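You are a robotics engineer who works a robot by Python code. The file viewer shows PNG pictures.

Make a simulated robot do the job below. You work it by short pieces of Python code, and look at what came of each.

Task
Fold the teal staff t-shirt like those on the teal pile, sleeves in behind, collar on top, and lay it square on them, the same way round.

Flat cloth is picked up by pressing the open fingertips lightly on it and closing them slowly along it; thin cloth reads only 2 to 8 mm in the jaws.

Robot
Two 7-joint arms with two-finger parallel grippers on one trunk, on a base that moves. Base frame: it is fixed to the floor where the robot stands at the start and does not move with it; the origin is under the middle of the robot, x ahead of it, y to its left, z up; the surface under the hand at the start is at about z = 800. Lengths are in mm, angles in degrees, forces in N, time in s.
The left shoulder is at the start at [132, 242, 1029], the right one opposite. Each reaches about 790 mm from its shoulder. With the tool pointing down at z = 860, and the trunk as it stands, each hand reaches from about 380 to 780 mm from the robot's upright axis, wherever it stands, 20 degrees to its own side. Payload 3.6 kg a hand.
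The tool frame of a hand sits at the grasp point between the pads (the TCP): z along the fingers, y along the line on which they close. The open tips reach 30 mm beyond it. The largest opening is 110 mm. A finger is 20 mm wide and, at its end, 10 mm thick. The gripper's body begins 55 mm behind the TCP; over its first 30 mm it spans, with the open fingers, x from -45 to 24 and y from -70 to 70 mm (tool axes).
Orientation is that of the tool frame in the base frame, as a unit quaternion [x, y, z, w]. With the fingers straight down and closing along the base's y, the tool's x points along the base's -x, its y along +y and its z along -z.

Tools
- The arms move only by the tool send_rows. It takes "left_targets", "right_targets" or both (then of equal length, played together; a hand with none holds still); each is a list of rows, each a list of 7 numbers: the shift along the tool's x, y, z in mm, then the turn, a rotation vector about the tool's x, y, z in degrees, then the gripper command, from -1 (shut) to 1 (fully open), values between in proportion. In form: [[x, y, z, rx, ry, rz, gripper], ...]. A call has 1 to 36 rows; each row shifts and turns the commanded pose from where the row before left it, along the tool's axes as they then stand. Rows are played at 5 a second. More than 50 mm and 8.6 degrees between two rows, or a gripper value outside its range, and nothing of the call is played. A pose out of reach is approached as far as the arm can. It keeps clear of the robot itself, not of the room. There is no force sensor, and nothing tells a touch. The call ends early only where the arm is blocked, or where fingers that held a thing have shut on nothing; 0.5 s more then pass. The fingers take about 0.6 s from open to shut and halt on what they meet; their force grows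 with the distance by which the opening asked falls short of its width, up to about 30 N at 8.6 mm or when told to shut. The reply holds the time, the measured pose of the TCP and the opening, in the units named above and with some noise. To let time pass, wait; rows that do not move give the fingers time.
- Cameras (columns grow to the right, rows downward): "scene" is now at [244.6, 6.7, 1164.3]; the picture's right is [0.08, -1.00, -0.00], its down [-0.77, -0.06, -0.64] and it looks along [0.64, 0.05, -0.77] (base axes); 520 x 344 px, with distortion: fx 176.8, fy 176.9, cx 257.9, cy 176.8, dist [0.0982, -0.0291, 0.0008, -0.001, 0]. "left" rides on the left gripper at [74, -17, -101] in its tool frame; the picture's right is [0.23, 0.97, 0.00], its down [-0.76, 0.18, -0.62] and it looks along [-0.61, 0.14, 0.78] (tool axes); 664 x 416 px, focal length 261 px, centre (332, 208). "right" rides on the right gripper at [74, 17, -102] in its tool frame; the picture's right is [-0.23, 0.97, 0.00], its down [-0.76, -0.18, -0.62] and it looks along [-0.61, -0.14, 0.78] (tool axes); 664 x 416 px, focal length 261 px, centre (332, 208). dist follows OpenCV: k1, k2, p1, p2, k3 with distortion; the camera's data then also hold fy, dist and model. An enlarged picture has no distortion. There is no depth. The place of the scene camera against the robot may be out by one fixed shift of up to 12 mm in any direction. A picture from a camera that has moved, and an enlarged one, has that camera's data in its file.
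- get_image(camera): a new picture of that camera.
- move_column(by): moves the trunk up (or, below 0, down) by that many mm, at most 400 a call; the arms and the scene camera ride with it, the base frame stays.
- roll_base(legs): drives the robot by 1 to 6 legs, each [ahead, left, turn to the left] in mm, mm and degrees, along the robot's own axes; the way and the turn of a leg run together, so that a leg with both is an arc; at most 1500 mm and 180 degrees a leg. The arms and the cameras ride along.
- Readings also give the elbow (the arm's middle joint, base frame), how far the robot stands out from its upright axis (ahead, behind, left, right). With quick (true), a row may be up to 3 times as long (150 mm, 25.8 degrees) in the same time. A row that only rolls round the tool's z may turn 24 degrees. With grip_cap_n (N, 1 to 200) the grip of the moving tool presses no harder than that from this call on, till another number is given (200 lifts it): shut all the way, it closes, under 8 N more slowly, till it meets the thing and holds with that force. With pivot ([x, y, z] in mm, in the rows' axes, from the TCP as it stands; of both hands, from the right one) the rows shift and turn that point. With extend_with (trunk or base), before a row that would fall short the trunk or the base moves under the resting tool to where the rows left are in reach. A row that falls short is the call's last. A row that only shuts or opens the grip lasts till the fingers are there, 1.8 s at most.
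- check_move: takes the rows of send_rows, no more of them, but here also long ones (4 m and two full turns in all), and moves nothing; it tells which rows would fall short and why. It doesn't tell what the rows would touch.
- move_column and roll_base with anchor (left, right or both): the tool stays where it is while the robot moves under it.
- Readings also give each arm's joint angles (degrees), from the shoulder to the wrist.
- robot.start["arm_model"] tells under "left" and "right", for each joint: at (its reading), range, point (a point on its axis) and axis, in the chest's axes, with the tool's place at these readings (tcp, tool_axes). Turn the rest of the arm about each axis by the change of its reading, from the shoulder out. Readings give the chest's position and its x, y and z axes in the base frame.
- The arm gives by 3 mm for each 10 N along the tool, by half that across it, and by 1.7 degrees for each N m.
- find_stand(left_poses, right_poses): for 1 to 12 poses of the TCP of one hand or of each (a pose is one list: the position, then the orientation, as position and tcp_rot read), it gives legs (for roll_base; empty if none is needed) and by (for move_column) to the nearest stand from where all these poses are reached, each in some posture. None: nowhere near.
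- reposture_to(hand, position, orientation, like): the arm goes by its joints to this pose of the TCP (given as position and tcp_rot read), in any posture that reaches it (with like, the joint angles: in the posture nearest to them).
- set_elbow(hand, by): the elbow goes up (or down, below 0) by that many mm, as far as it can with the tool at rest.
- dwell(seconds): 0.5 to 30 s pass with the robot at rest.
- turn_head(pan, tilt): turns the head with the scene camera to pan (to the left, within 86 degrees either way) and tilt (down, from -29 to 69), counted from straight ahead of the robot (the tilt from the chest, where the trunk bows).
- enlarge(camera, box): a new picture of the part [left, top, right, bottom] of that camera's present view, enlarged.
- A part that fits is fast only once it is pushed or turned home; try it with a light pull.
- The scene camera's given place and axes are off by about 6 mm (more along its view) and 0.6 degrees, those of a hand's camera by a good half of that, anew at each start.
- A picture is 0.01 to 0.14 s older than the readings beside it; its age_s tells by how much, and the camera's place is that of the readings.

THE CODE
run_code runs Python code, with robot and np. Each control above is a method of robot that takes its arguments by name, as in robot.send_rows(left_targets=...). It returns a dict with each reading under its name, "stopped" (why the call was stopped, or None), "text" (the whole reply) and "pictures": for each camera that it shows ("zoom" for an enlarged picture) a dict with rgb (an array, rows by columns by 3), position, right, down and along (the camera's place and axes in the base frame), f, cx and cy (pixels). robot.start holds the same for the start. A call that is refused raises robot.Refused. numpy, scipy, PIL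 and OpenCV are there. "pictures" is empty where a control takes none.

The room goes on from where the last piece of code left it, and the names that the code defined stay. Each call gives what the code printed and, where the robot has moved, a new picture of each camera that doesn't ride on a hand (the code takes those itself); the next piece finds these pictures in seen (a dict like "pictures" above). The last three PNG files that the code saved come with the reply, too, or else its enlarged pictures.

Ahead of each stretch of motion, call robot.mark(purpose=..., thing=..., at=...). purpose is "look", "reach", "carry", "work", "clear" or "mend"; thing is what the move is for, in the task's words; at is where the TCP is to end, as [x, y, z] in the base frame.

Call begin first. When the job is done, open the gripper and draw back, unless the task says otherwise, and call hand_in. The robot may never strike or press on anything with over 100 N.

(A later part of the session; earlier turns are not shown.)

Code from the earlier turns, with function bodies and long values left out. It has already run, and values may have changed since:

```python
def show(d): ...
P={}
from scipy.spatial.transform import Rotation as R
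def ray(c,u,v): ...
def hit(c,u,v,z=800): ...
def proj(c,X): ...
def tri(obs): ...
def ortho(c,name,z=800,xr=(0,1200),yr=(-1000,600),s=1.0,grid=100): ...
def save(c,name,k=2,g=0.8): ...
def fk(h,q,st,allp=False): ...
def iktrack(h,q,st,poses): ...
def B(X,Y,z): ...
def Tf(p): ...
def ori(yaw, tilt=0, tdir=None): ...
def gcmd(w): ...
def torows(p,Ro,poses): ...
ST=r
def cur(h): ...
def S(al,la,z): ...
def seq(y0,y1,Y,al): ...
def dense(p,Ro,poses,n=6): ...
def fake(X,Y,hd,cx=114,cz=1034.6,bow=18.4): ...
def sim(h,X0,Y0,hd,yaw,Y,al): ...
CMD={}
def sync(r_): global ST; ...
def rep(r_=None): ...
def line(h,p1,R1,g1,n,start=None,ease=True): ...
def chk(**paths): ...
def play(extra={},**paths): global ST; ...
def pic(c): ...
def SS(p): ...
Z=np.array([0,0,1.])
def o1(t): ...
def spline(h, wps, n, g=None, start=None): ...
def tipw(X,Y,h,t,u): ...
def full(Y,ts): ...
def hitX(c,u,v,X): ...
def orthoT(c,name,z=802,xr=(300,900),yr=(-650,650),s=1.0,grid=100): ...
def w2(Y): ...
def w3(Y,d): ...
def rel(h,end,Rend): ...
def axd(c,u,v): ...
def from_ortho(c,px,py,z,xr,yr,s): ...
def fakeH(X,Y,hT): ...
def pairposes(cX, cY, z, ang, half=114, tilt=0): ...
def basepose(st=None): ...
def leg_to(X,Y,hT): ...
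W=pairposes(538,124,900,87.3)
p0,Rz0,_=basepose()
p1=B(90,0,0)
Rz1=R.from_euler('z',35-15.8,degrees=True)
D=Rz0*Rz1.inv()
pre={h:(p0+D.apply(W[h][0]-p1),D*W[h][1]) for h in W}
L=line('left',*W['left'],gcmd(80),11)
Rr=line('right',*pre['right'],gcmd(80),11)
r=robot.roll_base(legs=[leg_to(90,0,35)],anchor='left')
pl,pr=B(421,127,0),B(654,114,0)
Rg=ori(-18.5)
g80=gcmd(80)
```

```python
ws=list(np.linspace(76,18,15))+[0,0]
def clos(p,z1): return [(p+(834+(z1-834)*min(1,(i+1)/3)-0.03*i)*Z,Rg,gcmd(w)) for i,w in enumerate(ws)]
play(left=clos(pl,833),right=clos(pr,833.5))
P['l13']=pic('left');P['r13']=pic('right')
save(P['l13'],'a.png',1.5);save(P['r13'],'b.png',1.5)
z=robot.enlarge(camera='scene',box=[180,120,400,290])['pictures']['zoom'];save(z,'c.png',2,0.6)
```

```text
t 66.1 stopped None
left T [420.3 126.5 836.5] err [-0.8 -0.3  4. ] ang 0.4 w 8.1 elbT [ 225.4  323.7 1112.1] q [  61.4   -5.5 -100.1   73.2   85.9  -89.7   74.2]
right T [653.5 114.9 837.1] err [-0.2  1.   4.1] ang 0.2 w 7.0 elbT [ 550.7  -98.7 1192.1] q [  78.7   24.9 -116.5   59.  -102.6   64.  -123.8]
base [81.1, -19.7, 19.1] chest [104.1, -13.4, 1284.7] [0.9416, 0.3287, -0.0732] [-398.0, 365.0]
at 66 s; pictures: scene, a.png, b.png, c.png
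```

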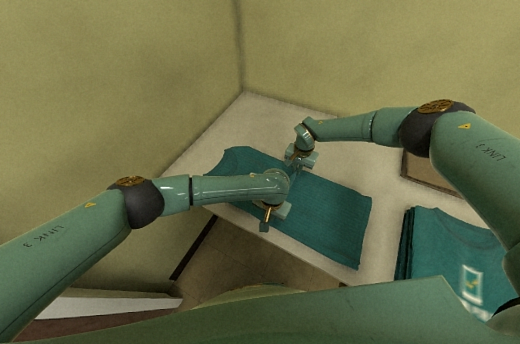

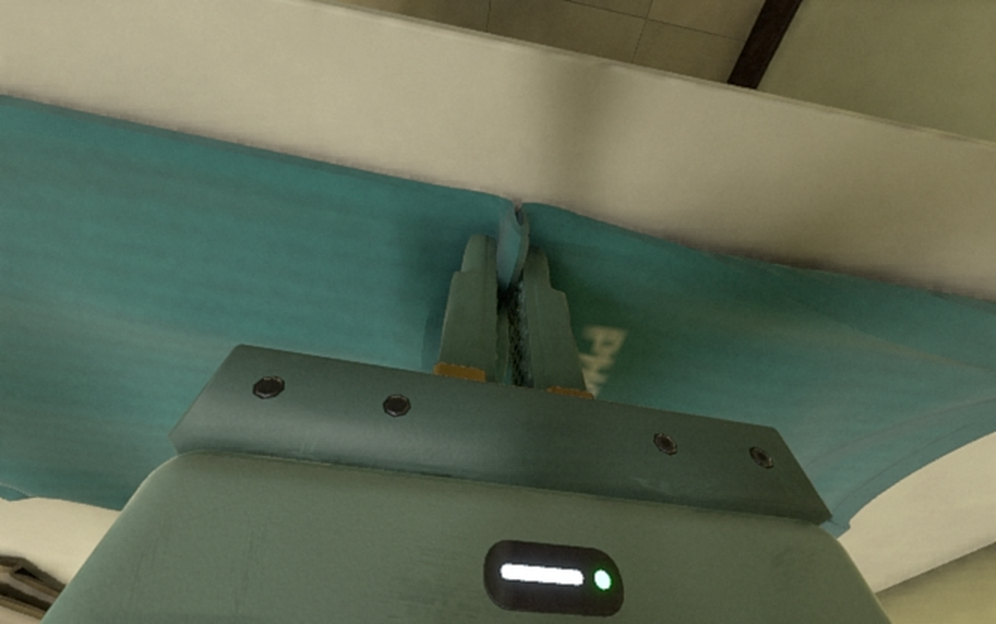

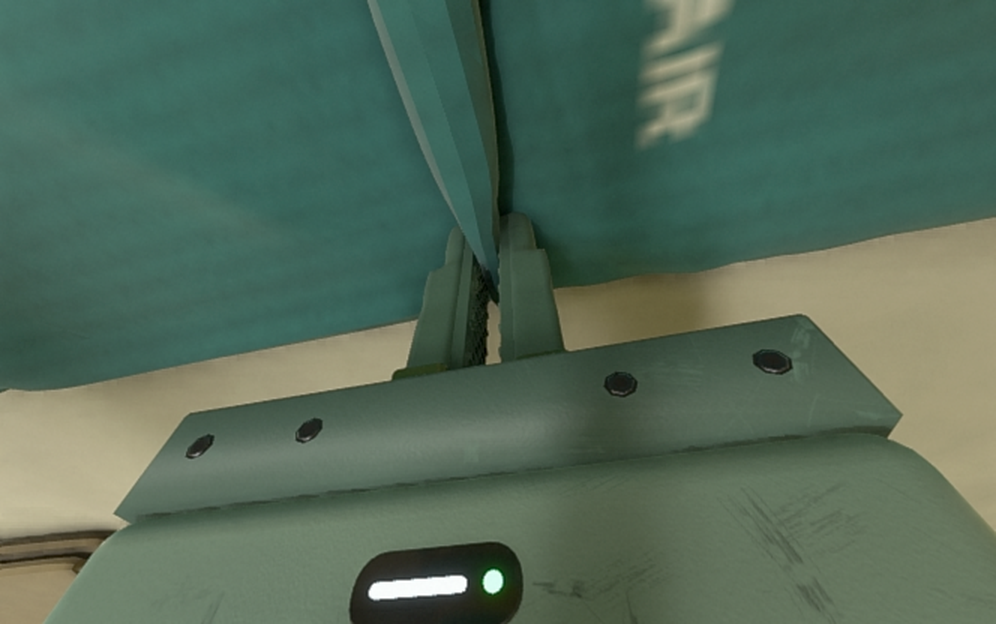

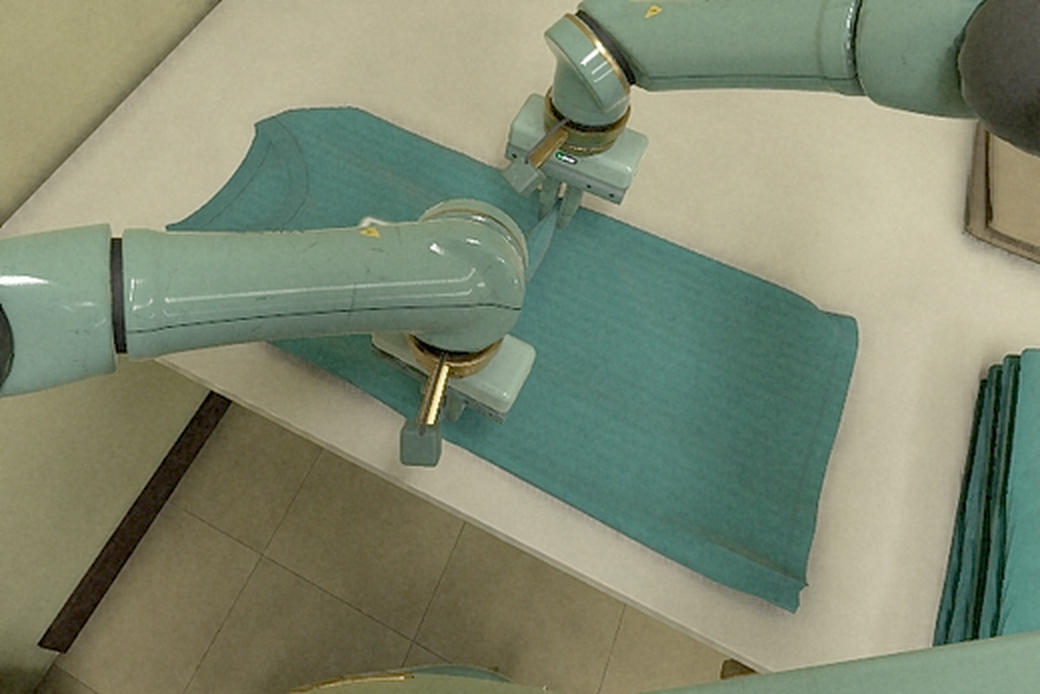

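```python
HALF=117.3
robot.mark(purpose='work',thing='teal staff t-shirt: fold in half by lifting at the middle',at=[float(x) for x in pairposes(530,220,1190,87,HALF)['right'][0]])
def pairpath(keys,n,ease=0.4):
    # keys: (t,cX,cY,ztip,ang,tilt)
    from scipy.interpolate import PchipInterpolator
    K=np.array(keys,float);f=PchipInterpolator(K[:,0],K[:,1:]);out={'left':[],'right':[]}
    for k in range(1,n+1):
        t=k/n;t=(1-ease)*t+ease*(3*t*t-2*t**3);v=f(t*K[-1,0])
        w=pairposes(v[0],v[1],v[2],v[3],HALF,v[4])
        for h in out: out[h].append((*w[h],-1))
    return out
pp=pairpath([(0,537.5,120.5,803,87,0),(0.2,538,126,845,87,0),(0.6,539,172,925,87,0),(1,538,208,1010,87,0)],13)
print(chk(**pp));play(**pp)
P['l14']=pic('left');P['r14']=pic('right')
save(P['l14'],'a.png',1.5,0.6);save(P['r14'],'b.png',1.5,0.6)
z=robot.enlarge(camera='scene',box=[150,90,390,280])['pictures']['zoom'];save(z,'c.png',2,0.6)
```

```text
every row is in reach
t 69.3 stopped None
left T [ 420.7  214.8 1039.9] err [ 0.   0.6 -0.1] ang 0.2 w 7.9 elbT [ 220.8  424.3 1242.8] q [  86.9   10.1  -91.4   97.2  116.5 -107.1   83.6]
right T [ 655.1  202.  1039.4] err [-0.   0.1 -0.6] ang 0.2 w 6.8 elbT [ 551.5  -57.9 1305.1] q [ 100.7   18.6 -115.    61.4  -98.3   87.1 -128.4]
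base [81.1, -19.7, 19.1] chest [106.1, -13.5, 1284.6] [0.9415, 0.3287, -0.0747] [-398.0, 365.0]
at 70 s; pictures: scene, a.png, b.png, c.png
```

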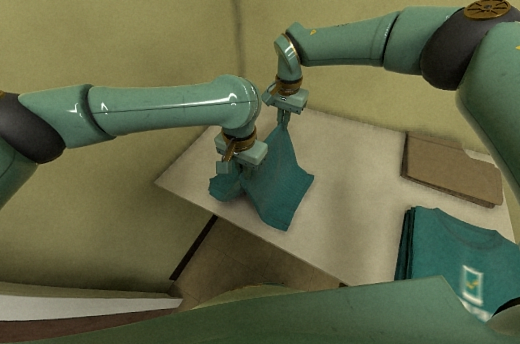

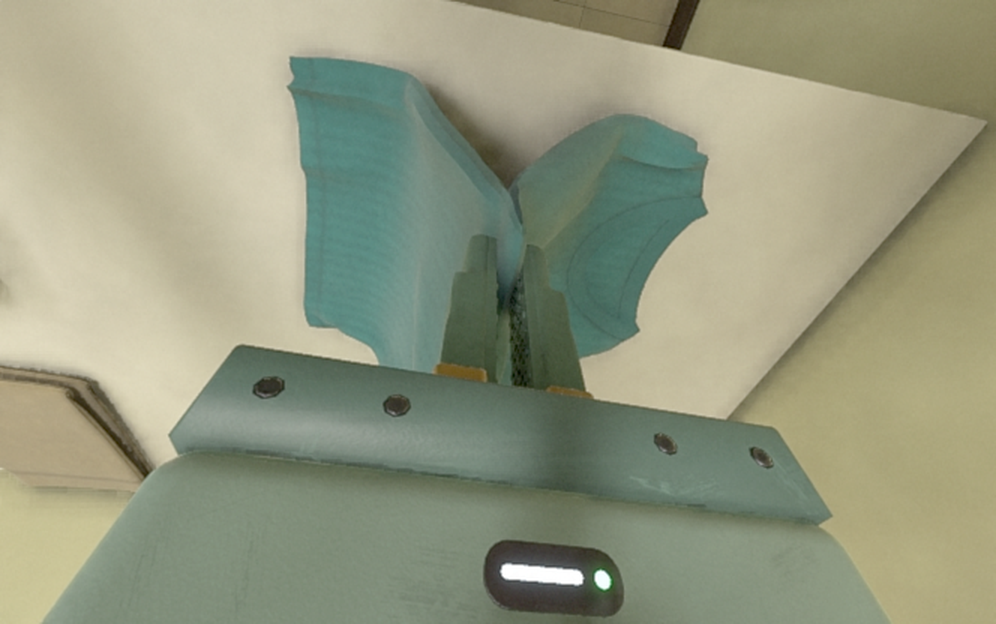

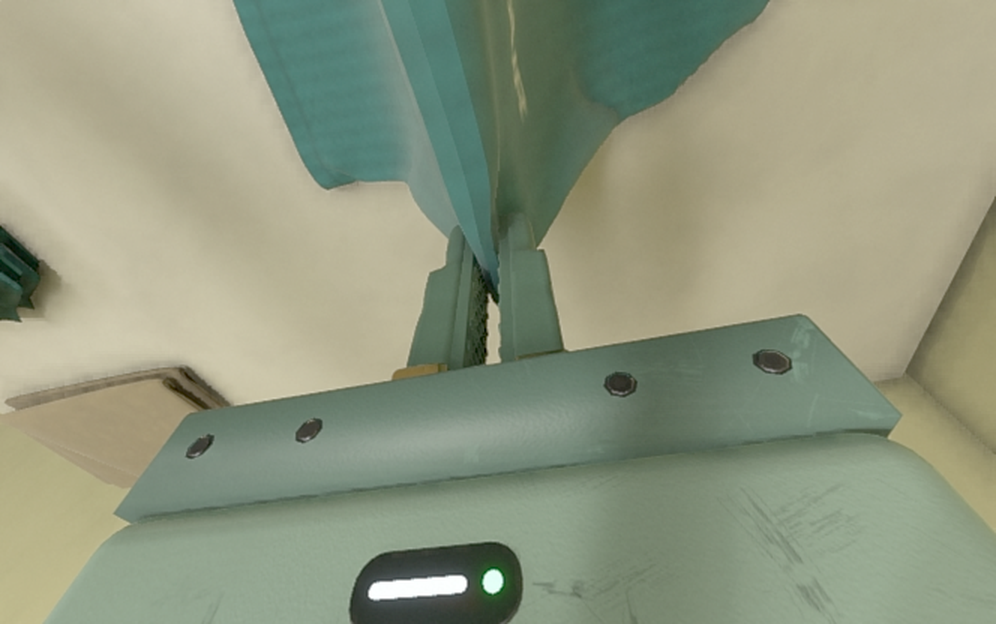

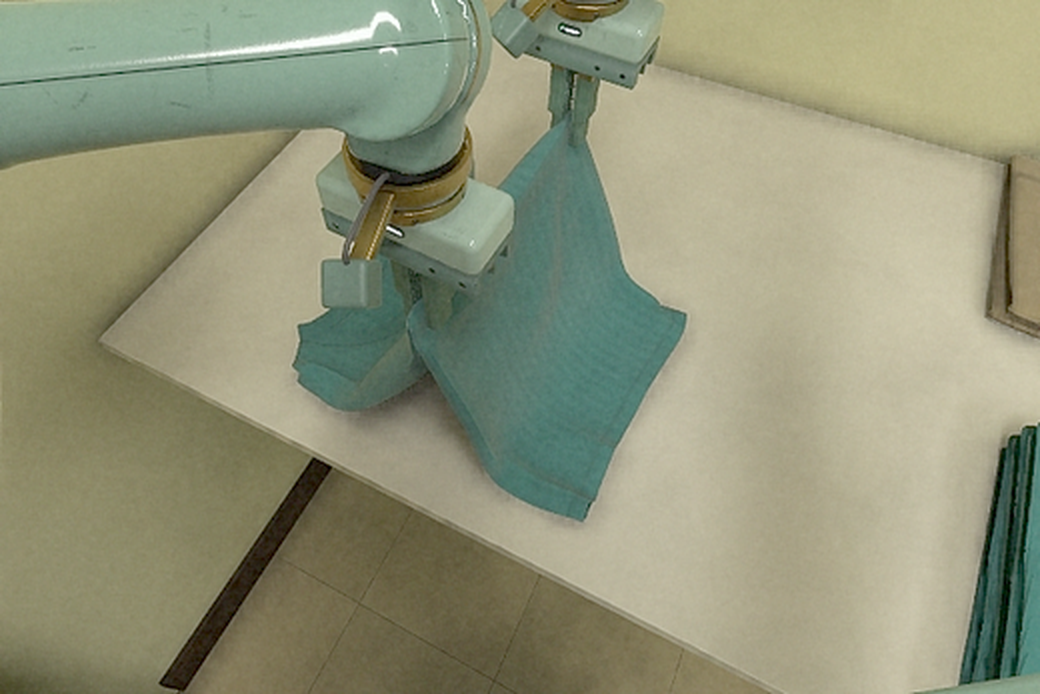

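```python
robot.mark(purpose='carry',thing='folded teal staff t-shirt to the teal pile',at=[float(x) for x in pairposes(365,-408,865,-2,HALF,15)['right'][0]])
pp=pairpath([(0,538,208,1010,87,0),(0.42,534,212,1165,86,0),(0.7,520,215,1212,62,3),(1,505,215,1225,35,8)],22)
print(chk(**pp));play(**pp)
P['l15']=pic('left');P['r15']=pic('right');P['s15']=pic('scene')
save(P['l15'],'a.png',1.5,0.6);save(P['r15'],'b.png',1.5,0.6)
z=robot.enlarge(camera='scene',box=[140,20,400,250])['pictures']['zoom'];save(z,'c.png',2,0.6)
```

```text
every row is in reach
t 74.6 stopped None
left T [ 434.5  309.  1254.4] err [ 0.3  0.2 -0.3] ang 0.3 w 7.7 elbT [ 191.5  450.9 1343. ] q [ 104.1   17.2  -73.2   90.8  143.5 -136.9   35.9]
right T [ 569.4  117.4 1254.5] err [ 0.7  0.7 -0.2] ang 0.3 w 6.6 elbT [ 534.9 -186.2 1432. ] q [ 130.9   38.1 -109.3  100.9 -100.6  103.4  -64.2]
base [81.1, -19.7, 19.1] chest [106.2, -13.4, 1283.7] [0.9414, 0.3287, -0.0752] [-398.0, 365.0]
at 76 s; pictures: scene, a.png, b.png, c.png
```

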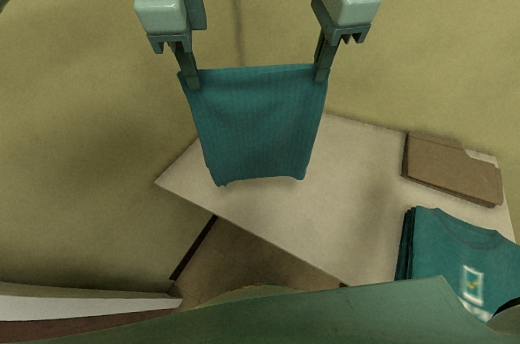

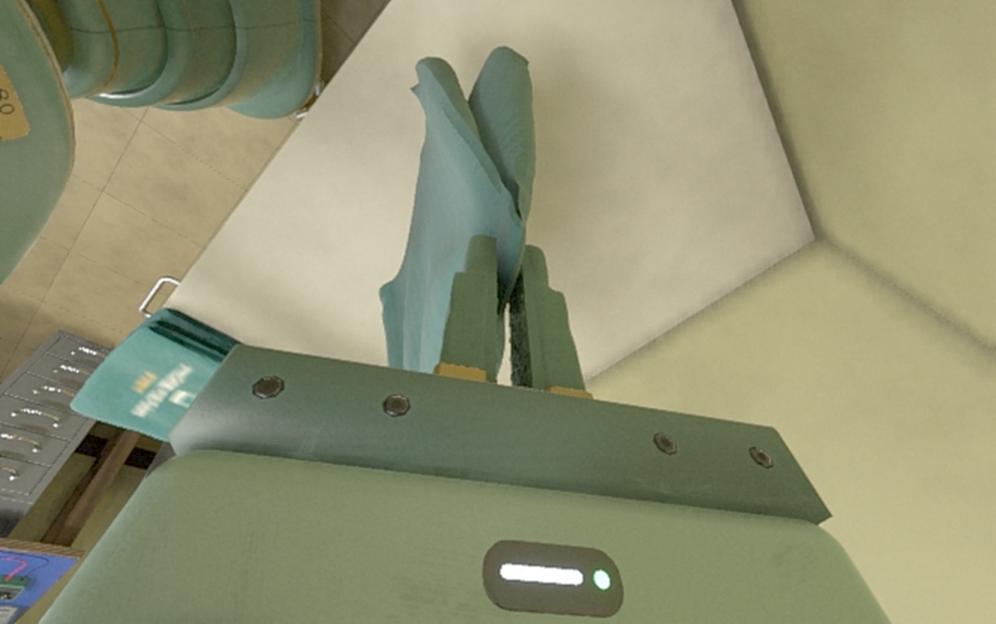

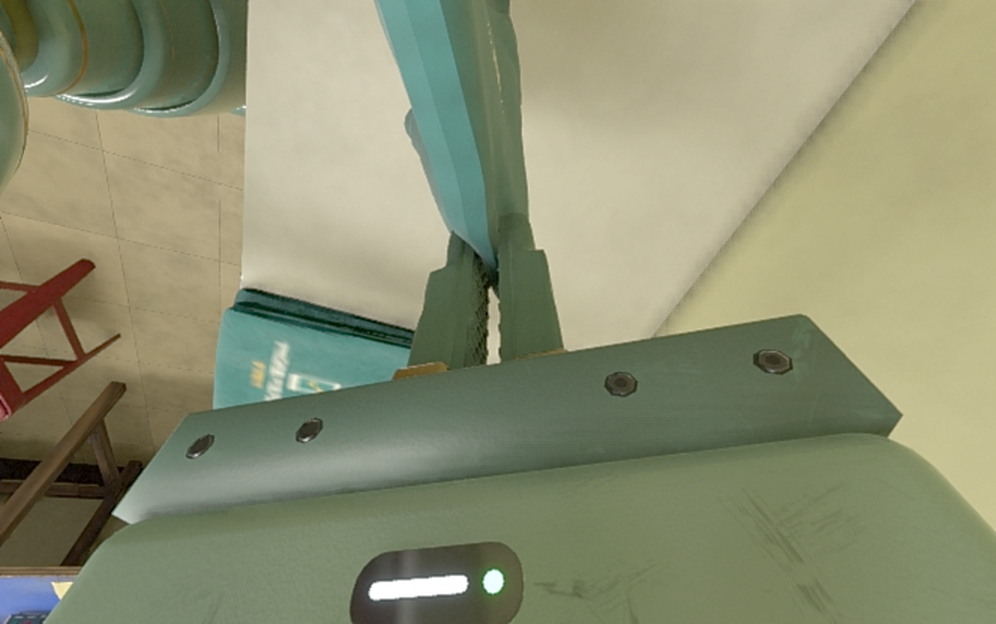

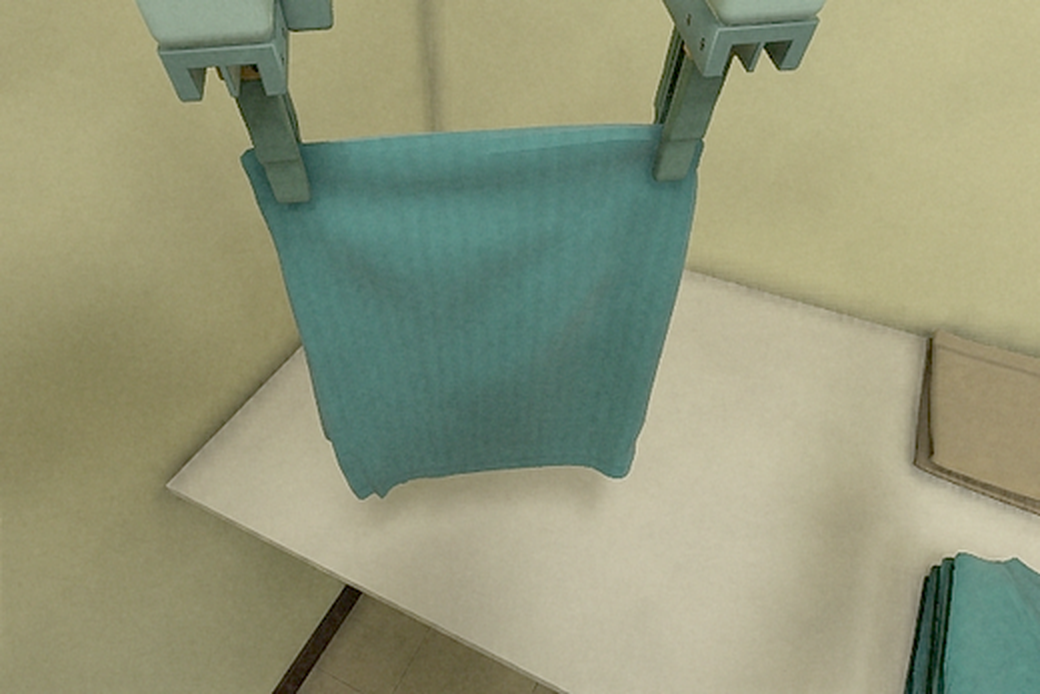

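```python
print('bench leg',Tf(hit(P['r15'],120/1.5,385/1.5,0)),'stool',Tf(hit(P['r15'],88/1.5,263/1.5,0)),'cabinet',Tf(hit(P['l15'],60/1.5,332/1.5,0)))
bl=Tf(hit(P['r15'],120/1.5,385/1.5,0))
if bl[1]<-950:
    r=robot.roll_base(legs=[leg_to(22,-380,-2.5)]);sync(r);rep();print(Tf(basepose()[0]),basepose()[2]+15.8)
    P['l16']=pic('left');P['r16']=pic('right');P['s16']=pic('scene')
    orthoT(P['l16'],'a.png',z=846,xr=(280,860),yr=(-660,-160),s=2,grid=50)
    orthoT(P['r16'],'b.png',z=846,xr=(280,860),yr=(-660,-160),s=2,grid=50)
    orthoT(P['s16'],'c.png',z=846,xr=(280,860),yr=(-660,-160),s=2,grid=50)
```

```text
bench leg [ -354.1 -1530.      0. ] stool [-376.5 -911.3    0. ] cabinet [  127.9 -1511.1     0. ]
t 79.4 stopped None
left T [ 486.5 -352.4 1254.8] err [0. 0. 0.] ang 0.0 w 7.7 elbT [ 382.1  -90.3 1343.2] q [ 104.1   17.1  -73.2   90.5  143.7 -136.9   35.7]
right T [ 474.4 -586.3 1254.4] err [0. 0. 0.] ang 0.0 w 6.6 elbT [ 261.  -804.3 1432. ] q [ 130.9   38.1 -109.3  100.9 -100.6  103.4  -64.3]
base [-84.0, -373.3, -18.5] chest [-59.0, -379.8, 1283.8] [0.9446, -0.3196, -0.075] [-397.0, 366.0]
[  20.8 -382.1    0. ] -2.6999999999999993
at 80 s; pictures: scene, a.png, b.png, c.png
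```

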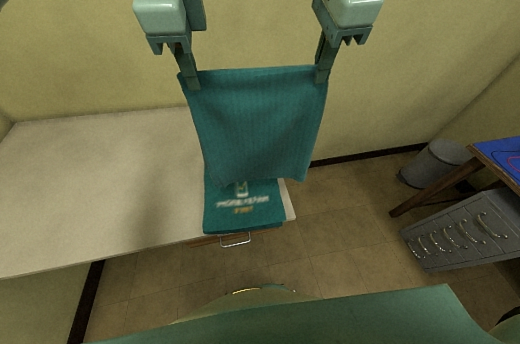

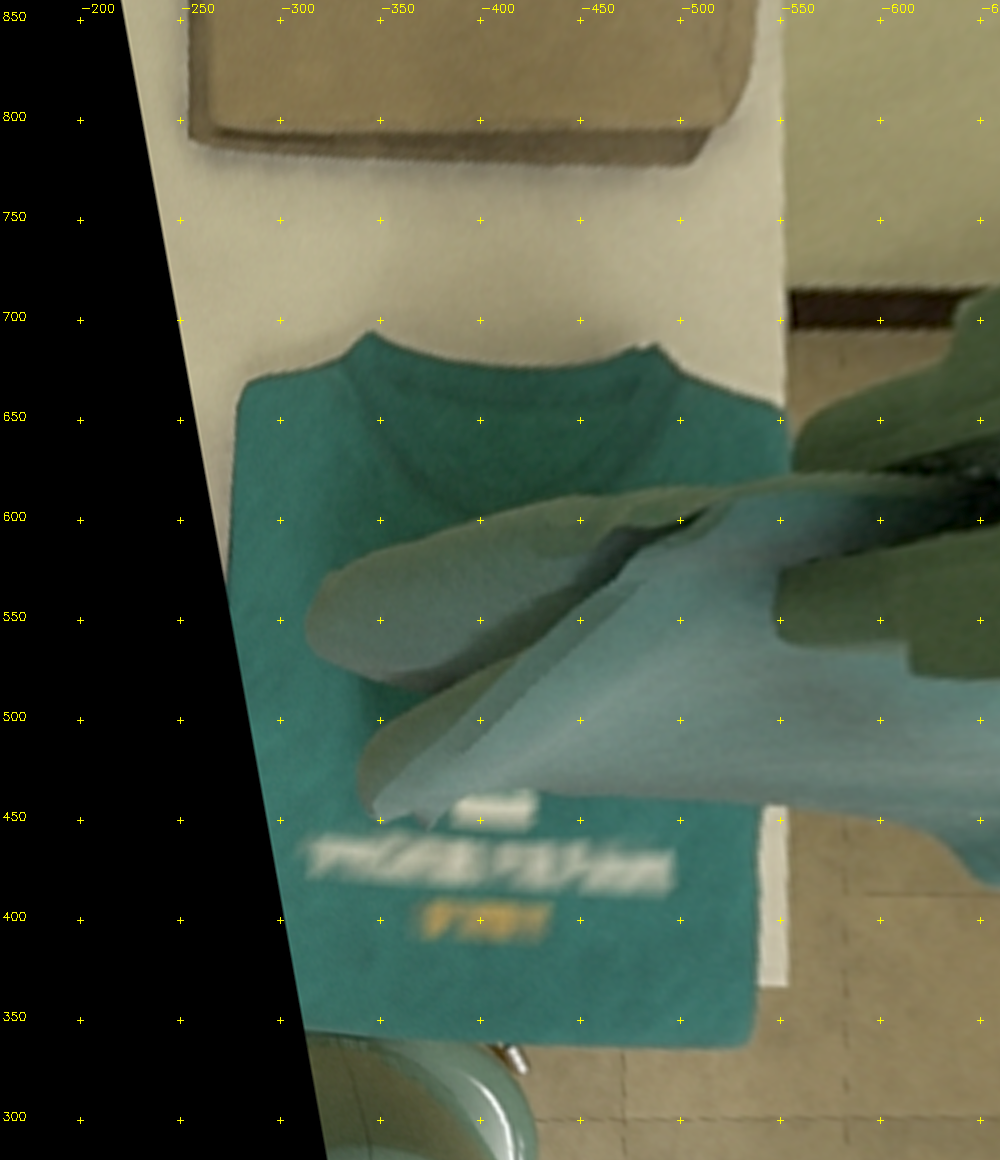

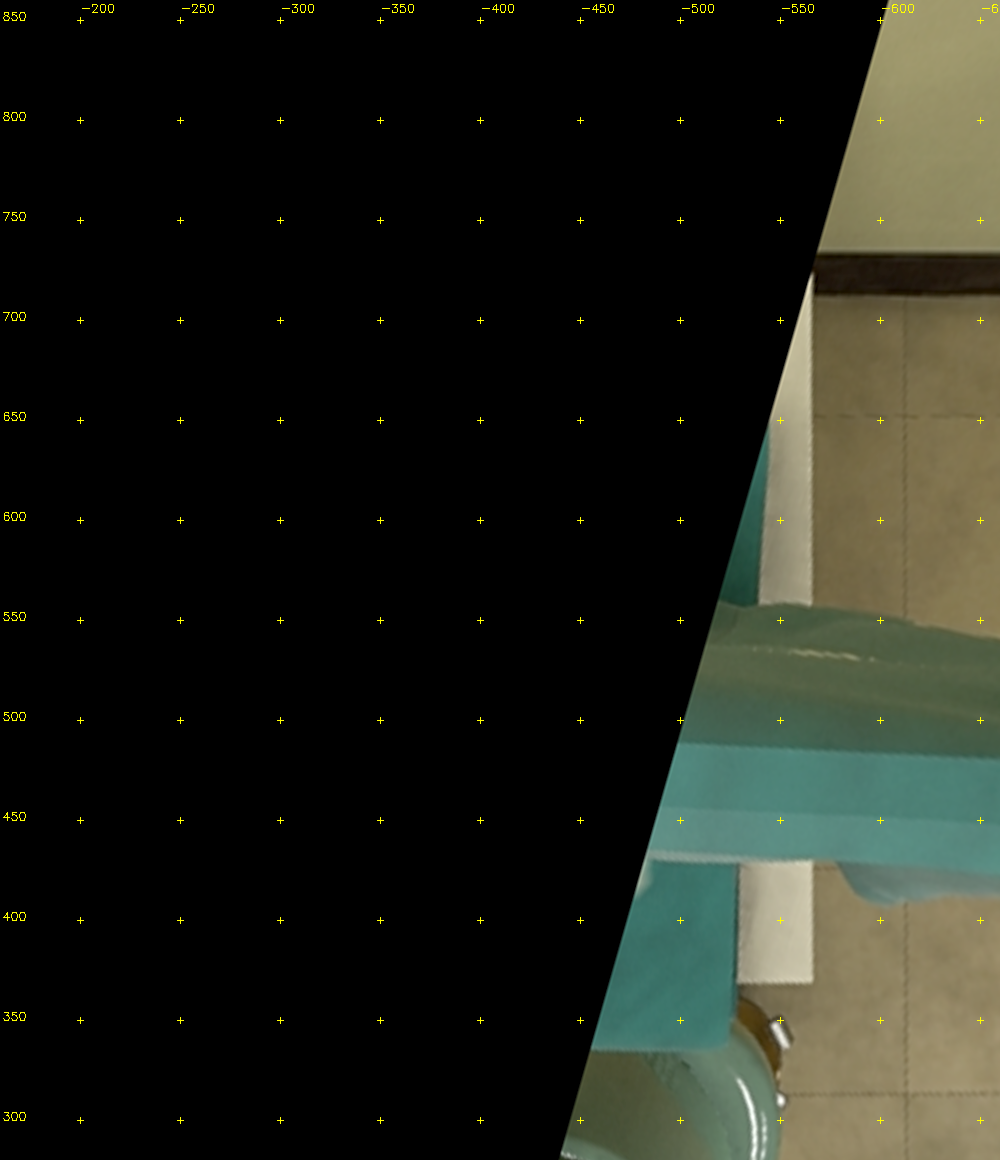

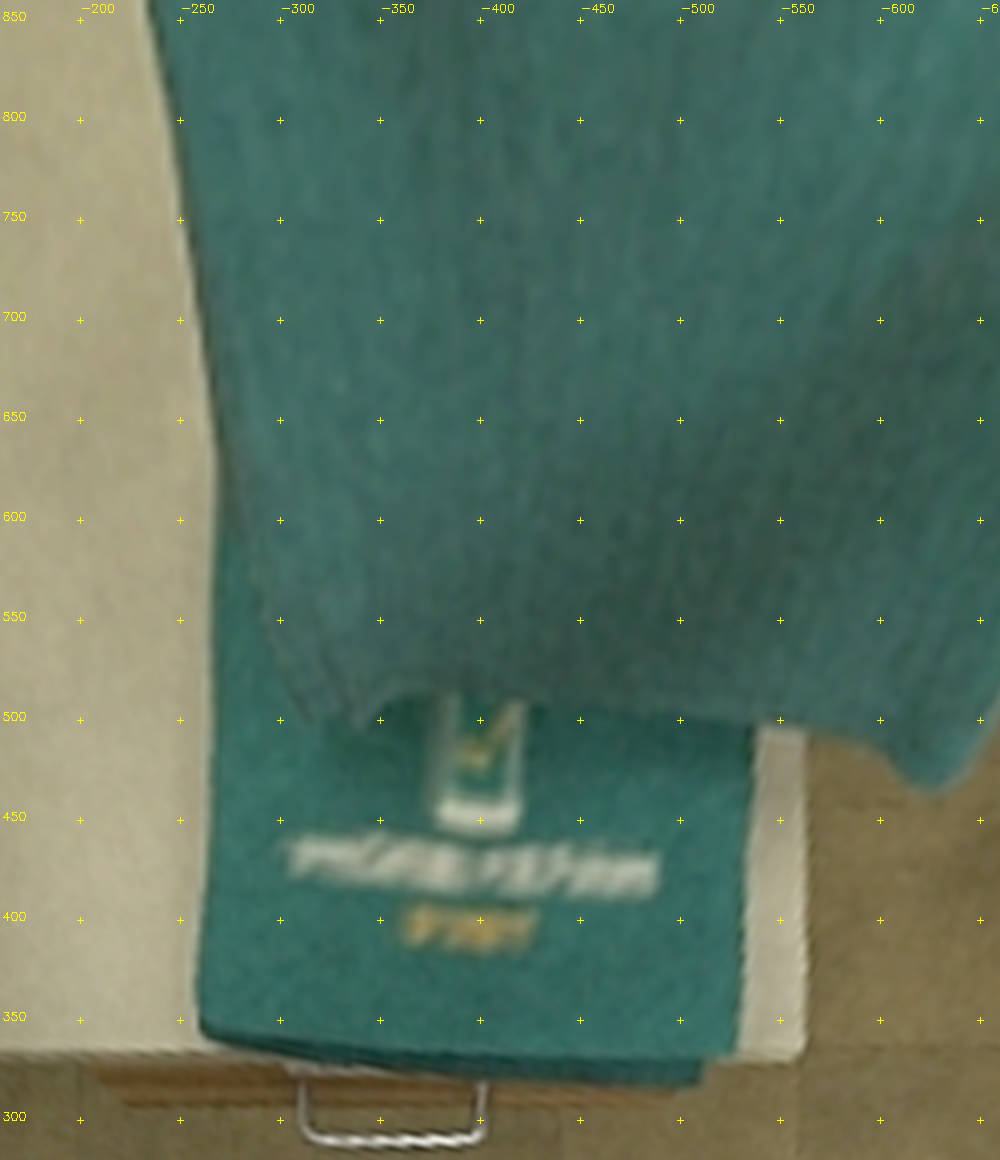

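```python
def yc(X): return -392-(X-340)*0.05
AN=-2.8
c0=(Tf(CMD['left'][0]+CMD['left'][1].apply([0,0,30]))+Tf(CMD['right'][0]+CMD['right'][1].apply([0,0,30])))/2;print(c0)
k1=[(0,c0[0],c0[1],c0[2],AN,8),(0.6,670,yc(670)-8,1218,AN,24),(0.82,728,yc(728),1185,AN,29),(1,732,yc(732),1140,AN,30)]
p1_=pairpath(k1,15)
for te in(15,25,35):
    k2=[(0,732,yc(732),1140,AN,30),(0.2,645,yc(645),1128,AN,30),(0.43,560,yc(560),1055,AN,(30+te)/2),(0.75,450,yc(450),948,AN,te),(1,366,yc(366),864,AN,te)]
    p2_=pairpath(k2,20)
    print(te,chk(left=p1_['left']+p2_['left'],right=p1_['right']+p2_['right']))
```

```text
[ 484.5 -469.6 1224.9]
15 every row is in reach
25 right hand would fall short: row 35 (row 35: joint 3, 5 at its end (1 is at the shoulder); short by 17.0 mm and 1.0 degrees; another posture of the arm reaches the last pose; with extend_with the robot looks for a place from which the rows are in reach)
35 right hand would fall short: row 30, 31, 32, 33, 34, 35 (row 30: joint 3, 5 at its end (1 is at the shoulder); short by 8.0 mm and 0.0 degrees; another posture of the arm reaches the last pose; with extend_with the robot looks for a place from which the rows are in reach)
at 81 s; pictures: scene
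```

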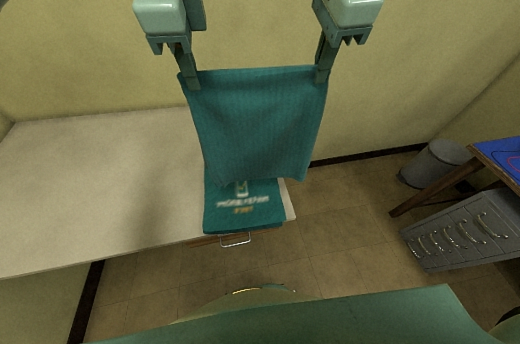

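```python
k1=[(0,c0[0],c0[1],c0[2],AN,8),(0.6,670,yc(670)-8,1218,AN,24),(0.82,726,yc(726),1188,AN,29),(1,730,yc(730),1148,AN,30)]
play(**pairpath(k1,17,0.7))
P['l17']=pic('left');P['r17']=pic('right');P['s17']=pic('scene')
save(P['l17'],'a.png',1.5,0.6);save(P['r17'],'b.png',1.5,0.6)
z=robot.enlarge(camera='scene',box=[160,60,340,250])['pictures']['zoom'];P['z17']=z;save(z,'c.png',2,0.6)
```

```text
t 84.7 stopped None
left T [ 720.6 -292.9 1174.6] err [0.  0.8 0.6] ang 0.4 w 7.5 elbT [ 390.3 -141.1 1256. ] q [  86.2    7.   -53.9   49.4   75.2 -102.3  -26.2]
right T [ 709.4 -526.4 1174. ] err [0.6 1.4 0. ] ang 0.3 w 6.6 elbT [ 358.9 -659.2 1344.1] q [ 107.2    8.8 -108.    47.9 -110.2   75.1  -69.7]
base [-83.8, -373.2, -18.5] chest [-58.1, -378.9, 1283.9] [0.9446, -0.3194, -0.0753] [-397.0, 366.0]
at 86 s; pictures: scene, a.png, b.png, c.png
```

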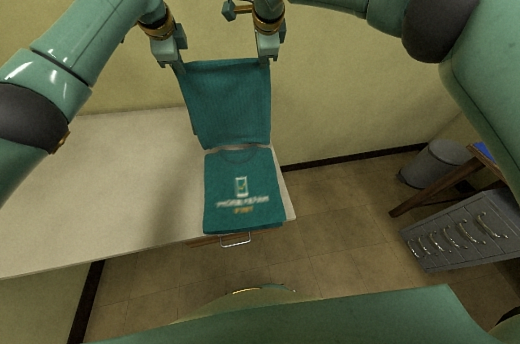

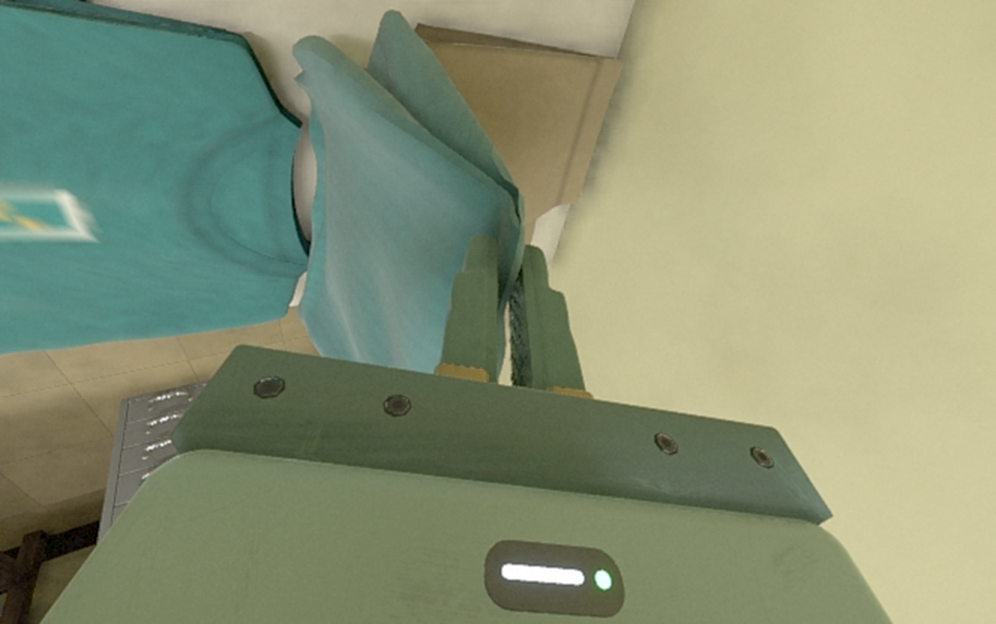

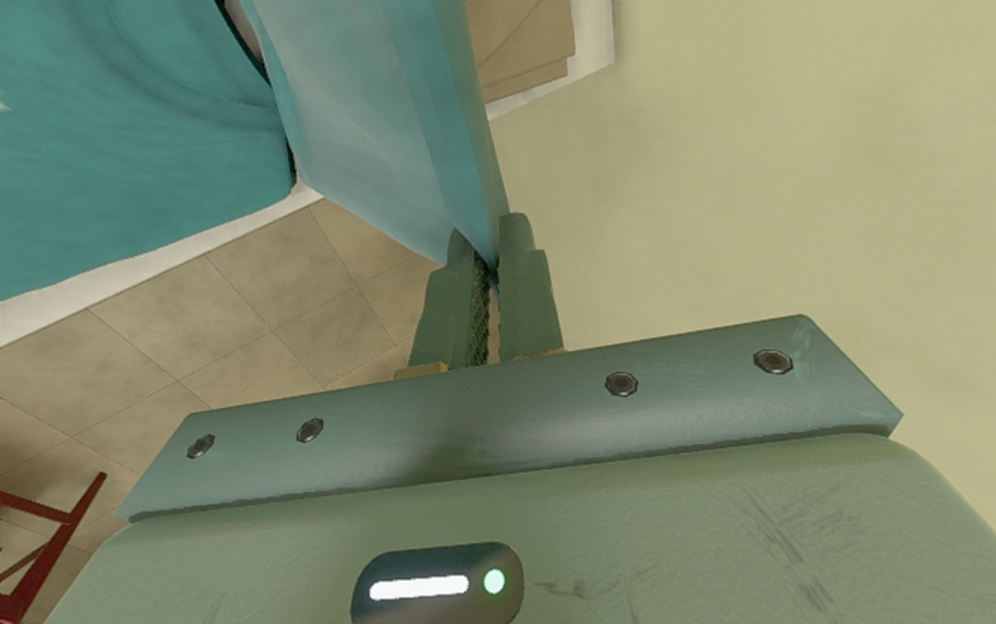

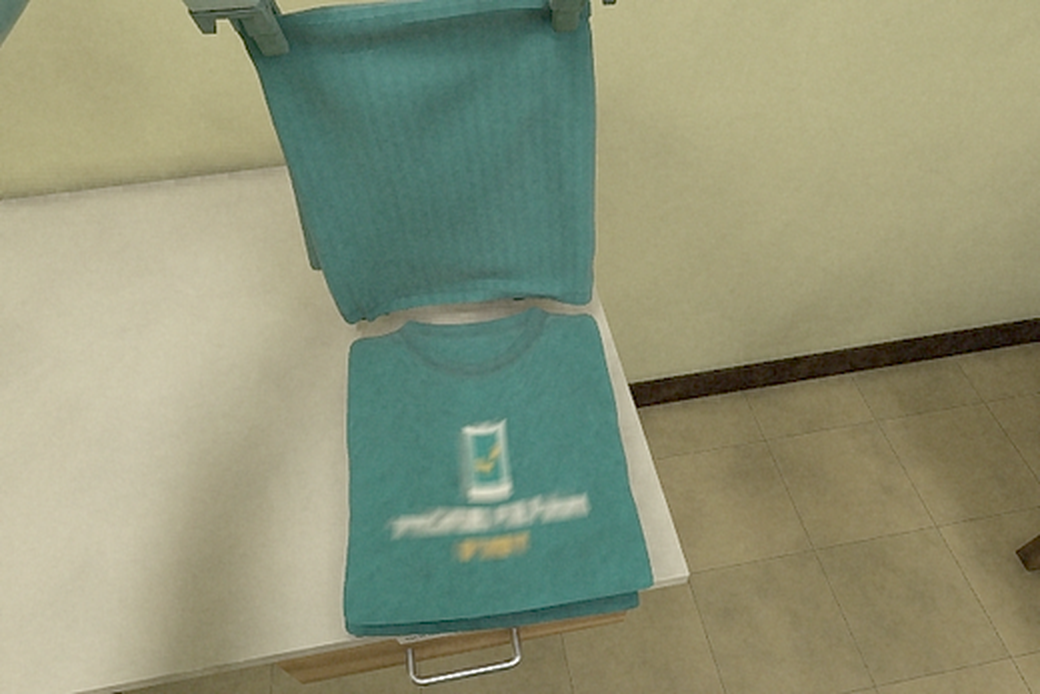

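```python
z17,l17,r17=P['z17'],P['l17'],P['r17']
for n,a,b in[('hem ridge L',(361,322),(295,79)),('hem corner L',(347,321),(293,48)),('pile neck L',(407,320),(302,125)),('logo top L',(463,425),(66,190)),('logo top R',(505,419),(98,240)),('pile sh L',(352,342),(243,42)),('my shoulder L',(313,268),(385,12))]:
    X,e=tri([(z17,a[0]/2,a[1]/2),(l17,b[0]/1.5,b[1]/1.5)]);print(n,Tf(X),e)
X,e=tri([(z17,590/2,303/2),(r17,298/1.5,180/1.5)]);print('hem corner R',Tf(X),e)
print('hem mid',hitX(z17,465/2,303/2,705))
orthoT(z17,'a.png',z=848,xr=(280,860),yr=(-660,-160),s=2,grid=50)
```

```text
hem ridge L [ 702.1 -296.9  847.9] [12.5, 12.5]
hem corner L [ 705.6 -278.2  846. ] [9.1, 9.1]
pile neck L [ 707.1 -343.   832.4] [7.5, 7.5]
logo top L [ 533.5 -390.3  850.3] [7.3, 7.3]
logo top R [ 535.4 -434.6  848.3] [8.6, 8.6]
pile sh L [ 672.4 -280.6  844.1] [6.6, 6.6]
my shoulder L [ 774.2 -244.4  868.7] [6.9, 6.9]
hem corner R [ 669.4 -543.2  851. ] [5.9, 5.9]
hem mid [ 705.  -407.   843.5]
at 86 s; pictures: a.png
```

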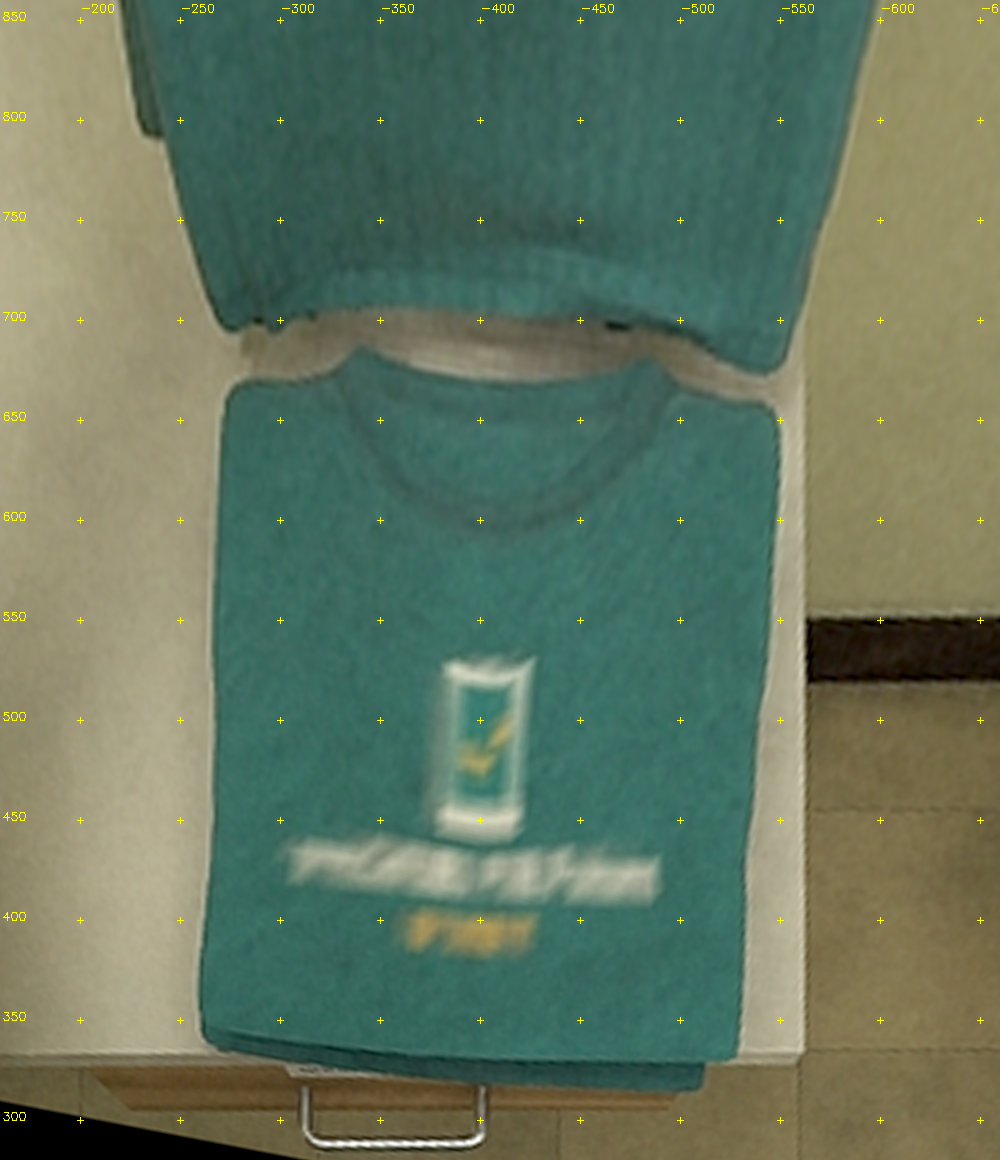

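```python
k2=[(0,730,yc(730),1148,AN,30),(0.07,714,yc(714),1133,AN,30),(0.24,645,yc(645),1122,AN,30),(0.48,560,yc(560),1050,AN,24),(0.81,450,yc(450),943,AN,18),(1,392,yc(392),888,AN,16)]
pp=pairpath(k2,24,0.3);print(chk(**pp));play(**pp)
P['l18']=pic('left');P['r18']=pic('right')
z=robot.enlarge(camera='scene',box=[160,110,340,260])['pictures']['zoom'];P['z18']=z
orthoT(z,'c.png',z=862,xr=(280,780),yr=(-660,-160),s=2,grid=50)
save(P['l18'],'a.png',1.5,0.6);save(P['r18'],'b.png',1.5,0.6)
```

```text
every row is in reach
t 93.7 stopped None
left T [ 389.4 -277.5  916.2] err [-0.2 -0.4 -0.6] ang 0.3 w 7.5 elbT [ 267.4    7.1 1081.1] q [  44.5   35.   -73.2  121.7   71.  -114.7   24.1]
right T [ 377.8 -511.   917.1] err [-0.1  0.4  0.3] ang 0.3 w 6.6 elbT [ 334.9 -757.5 1247. ] q [  90.5   27.  -124.6  121.2 -153.3   77.9   -3.2]
base [-83.8, -373.2, -18.5] chest [-58.5, -378.7, 1283.9] [0.9447, -0.3194, -0.075] [-397.0, 366.0]
at 94 s; pictures: scene, c.png, a.png, b.png
```

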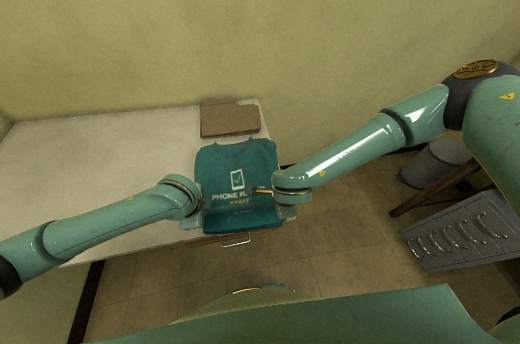

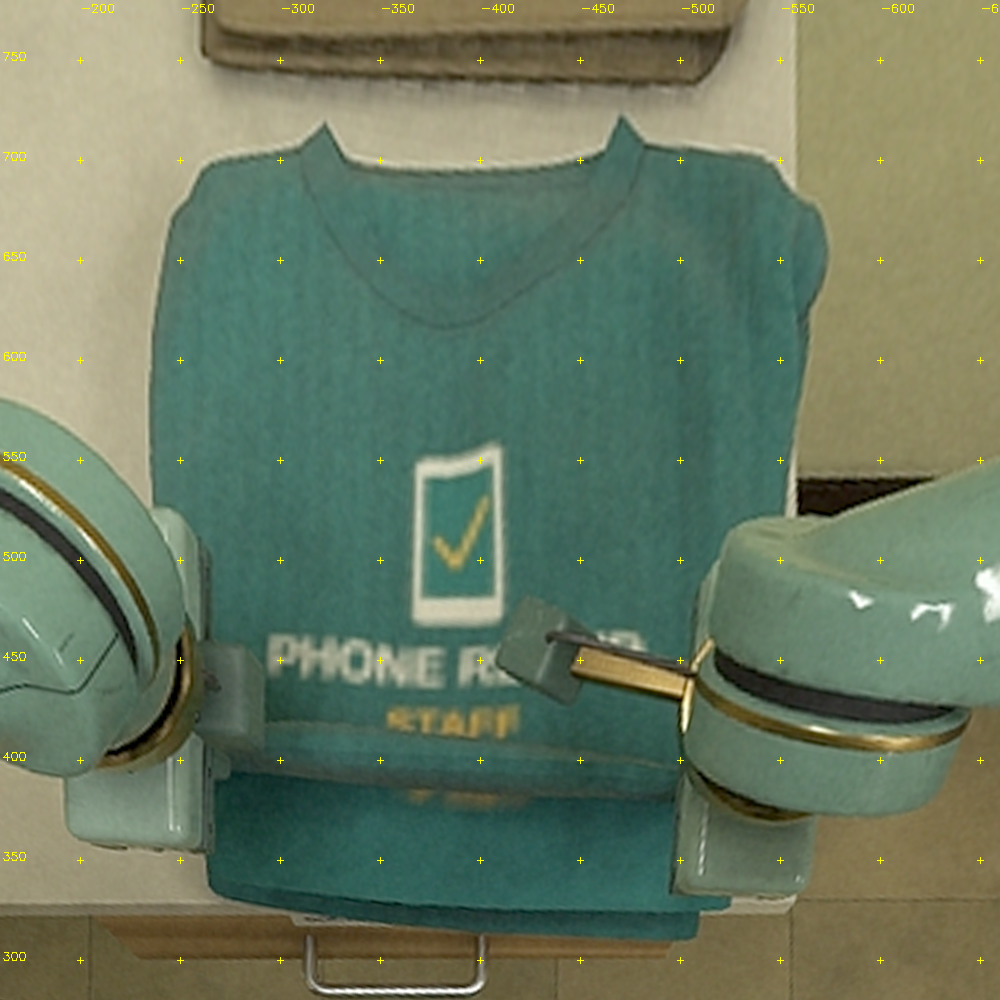

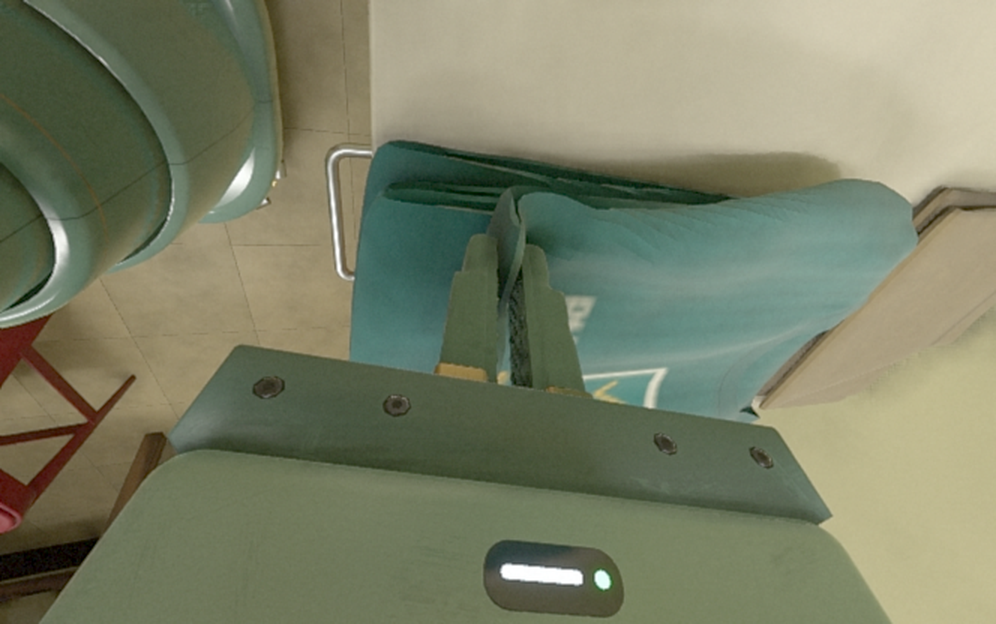

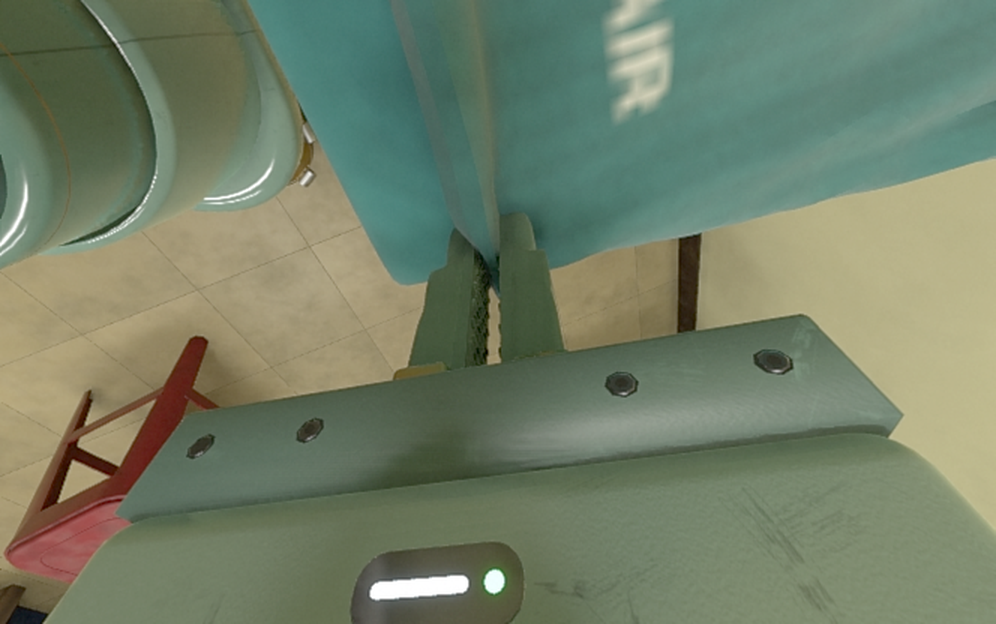

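```python
z=robot.enlarge(camera='scene',box=[188,128,288,195])['pictures']['zoom'];P['z19']=z;save(z,'a.png',2.4,0.6)
z=robot.enlarge(camera='left',box=[320,80,640,300])['pictures']['zoom'];save(z,'b.png',1.8,0.6)
orthoT(P['l18'],'c.png',z=872,xr=(280,780),yr=(-660,-160),s=2,grid=50)
print(Tf(P['l18']['position']),Tf(P['z19']['position']))
```

```text
[ 348.8 -201.  1008.5] [ 144.1 -396.6 1412.2]
at 94 s; pictures: a.png, b.png, c.png
```

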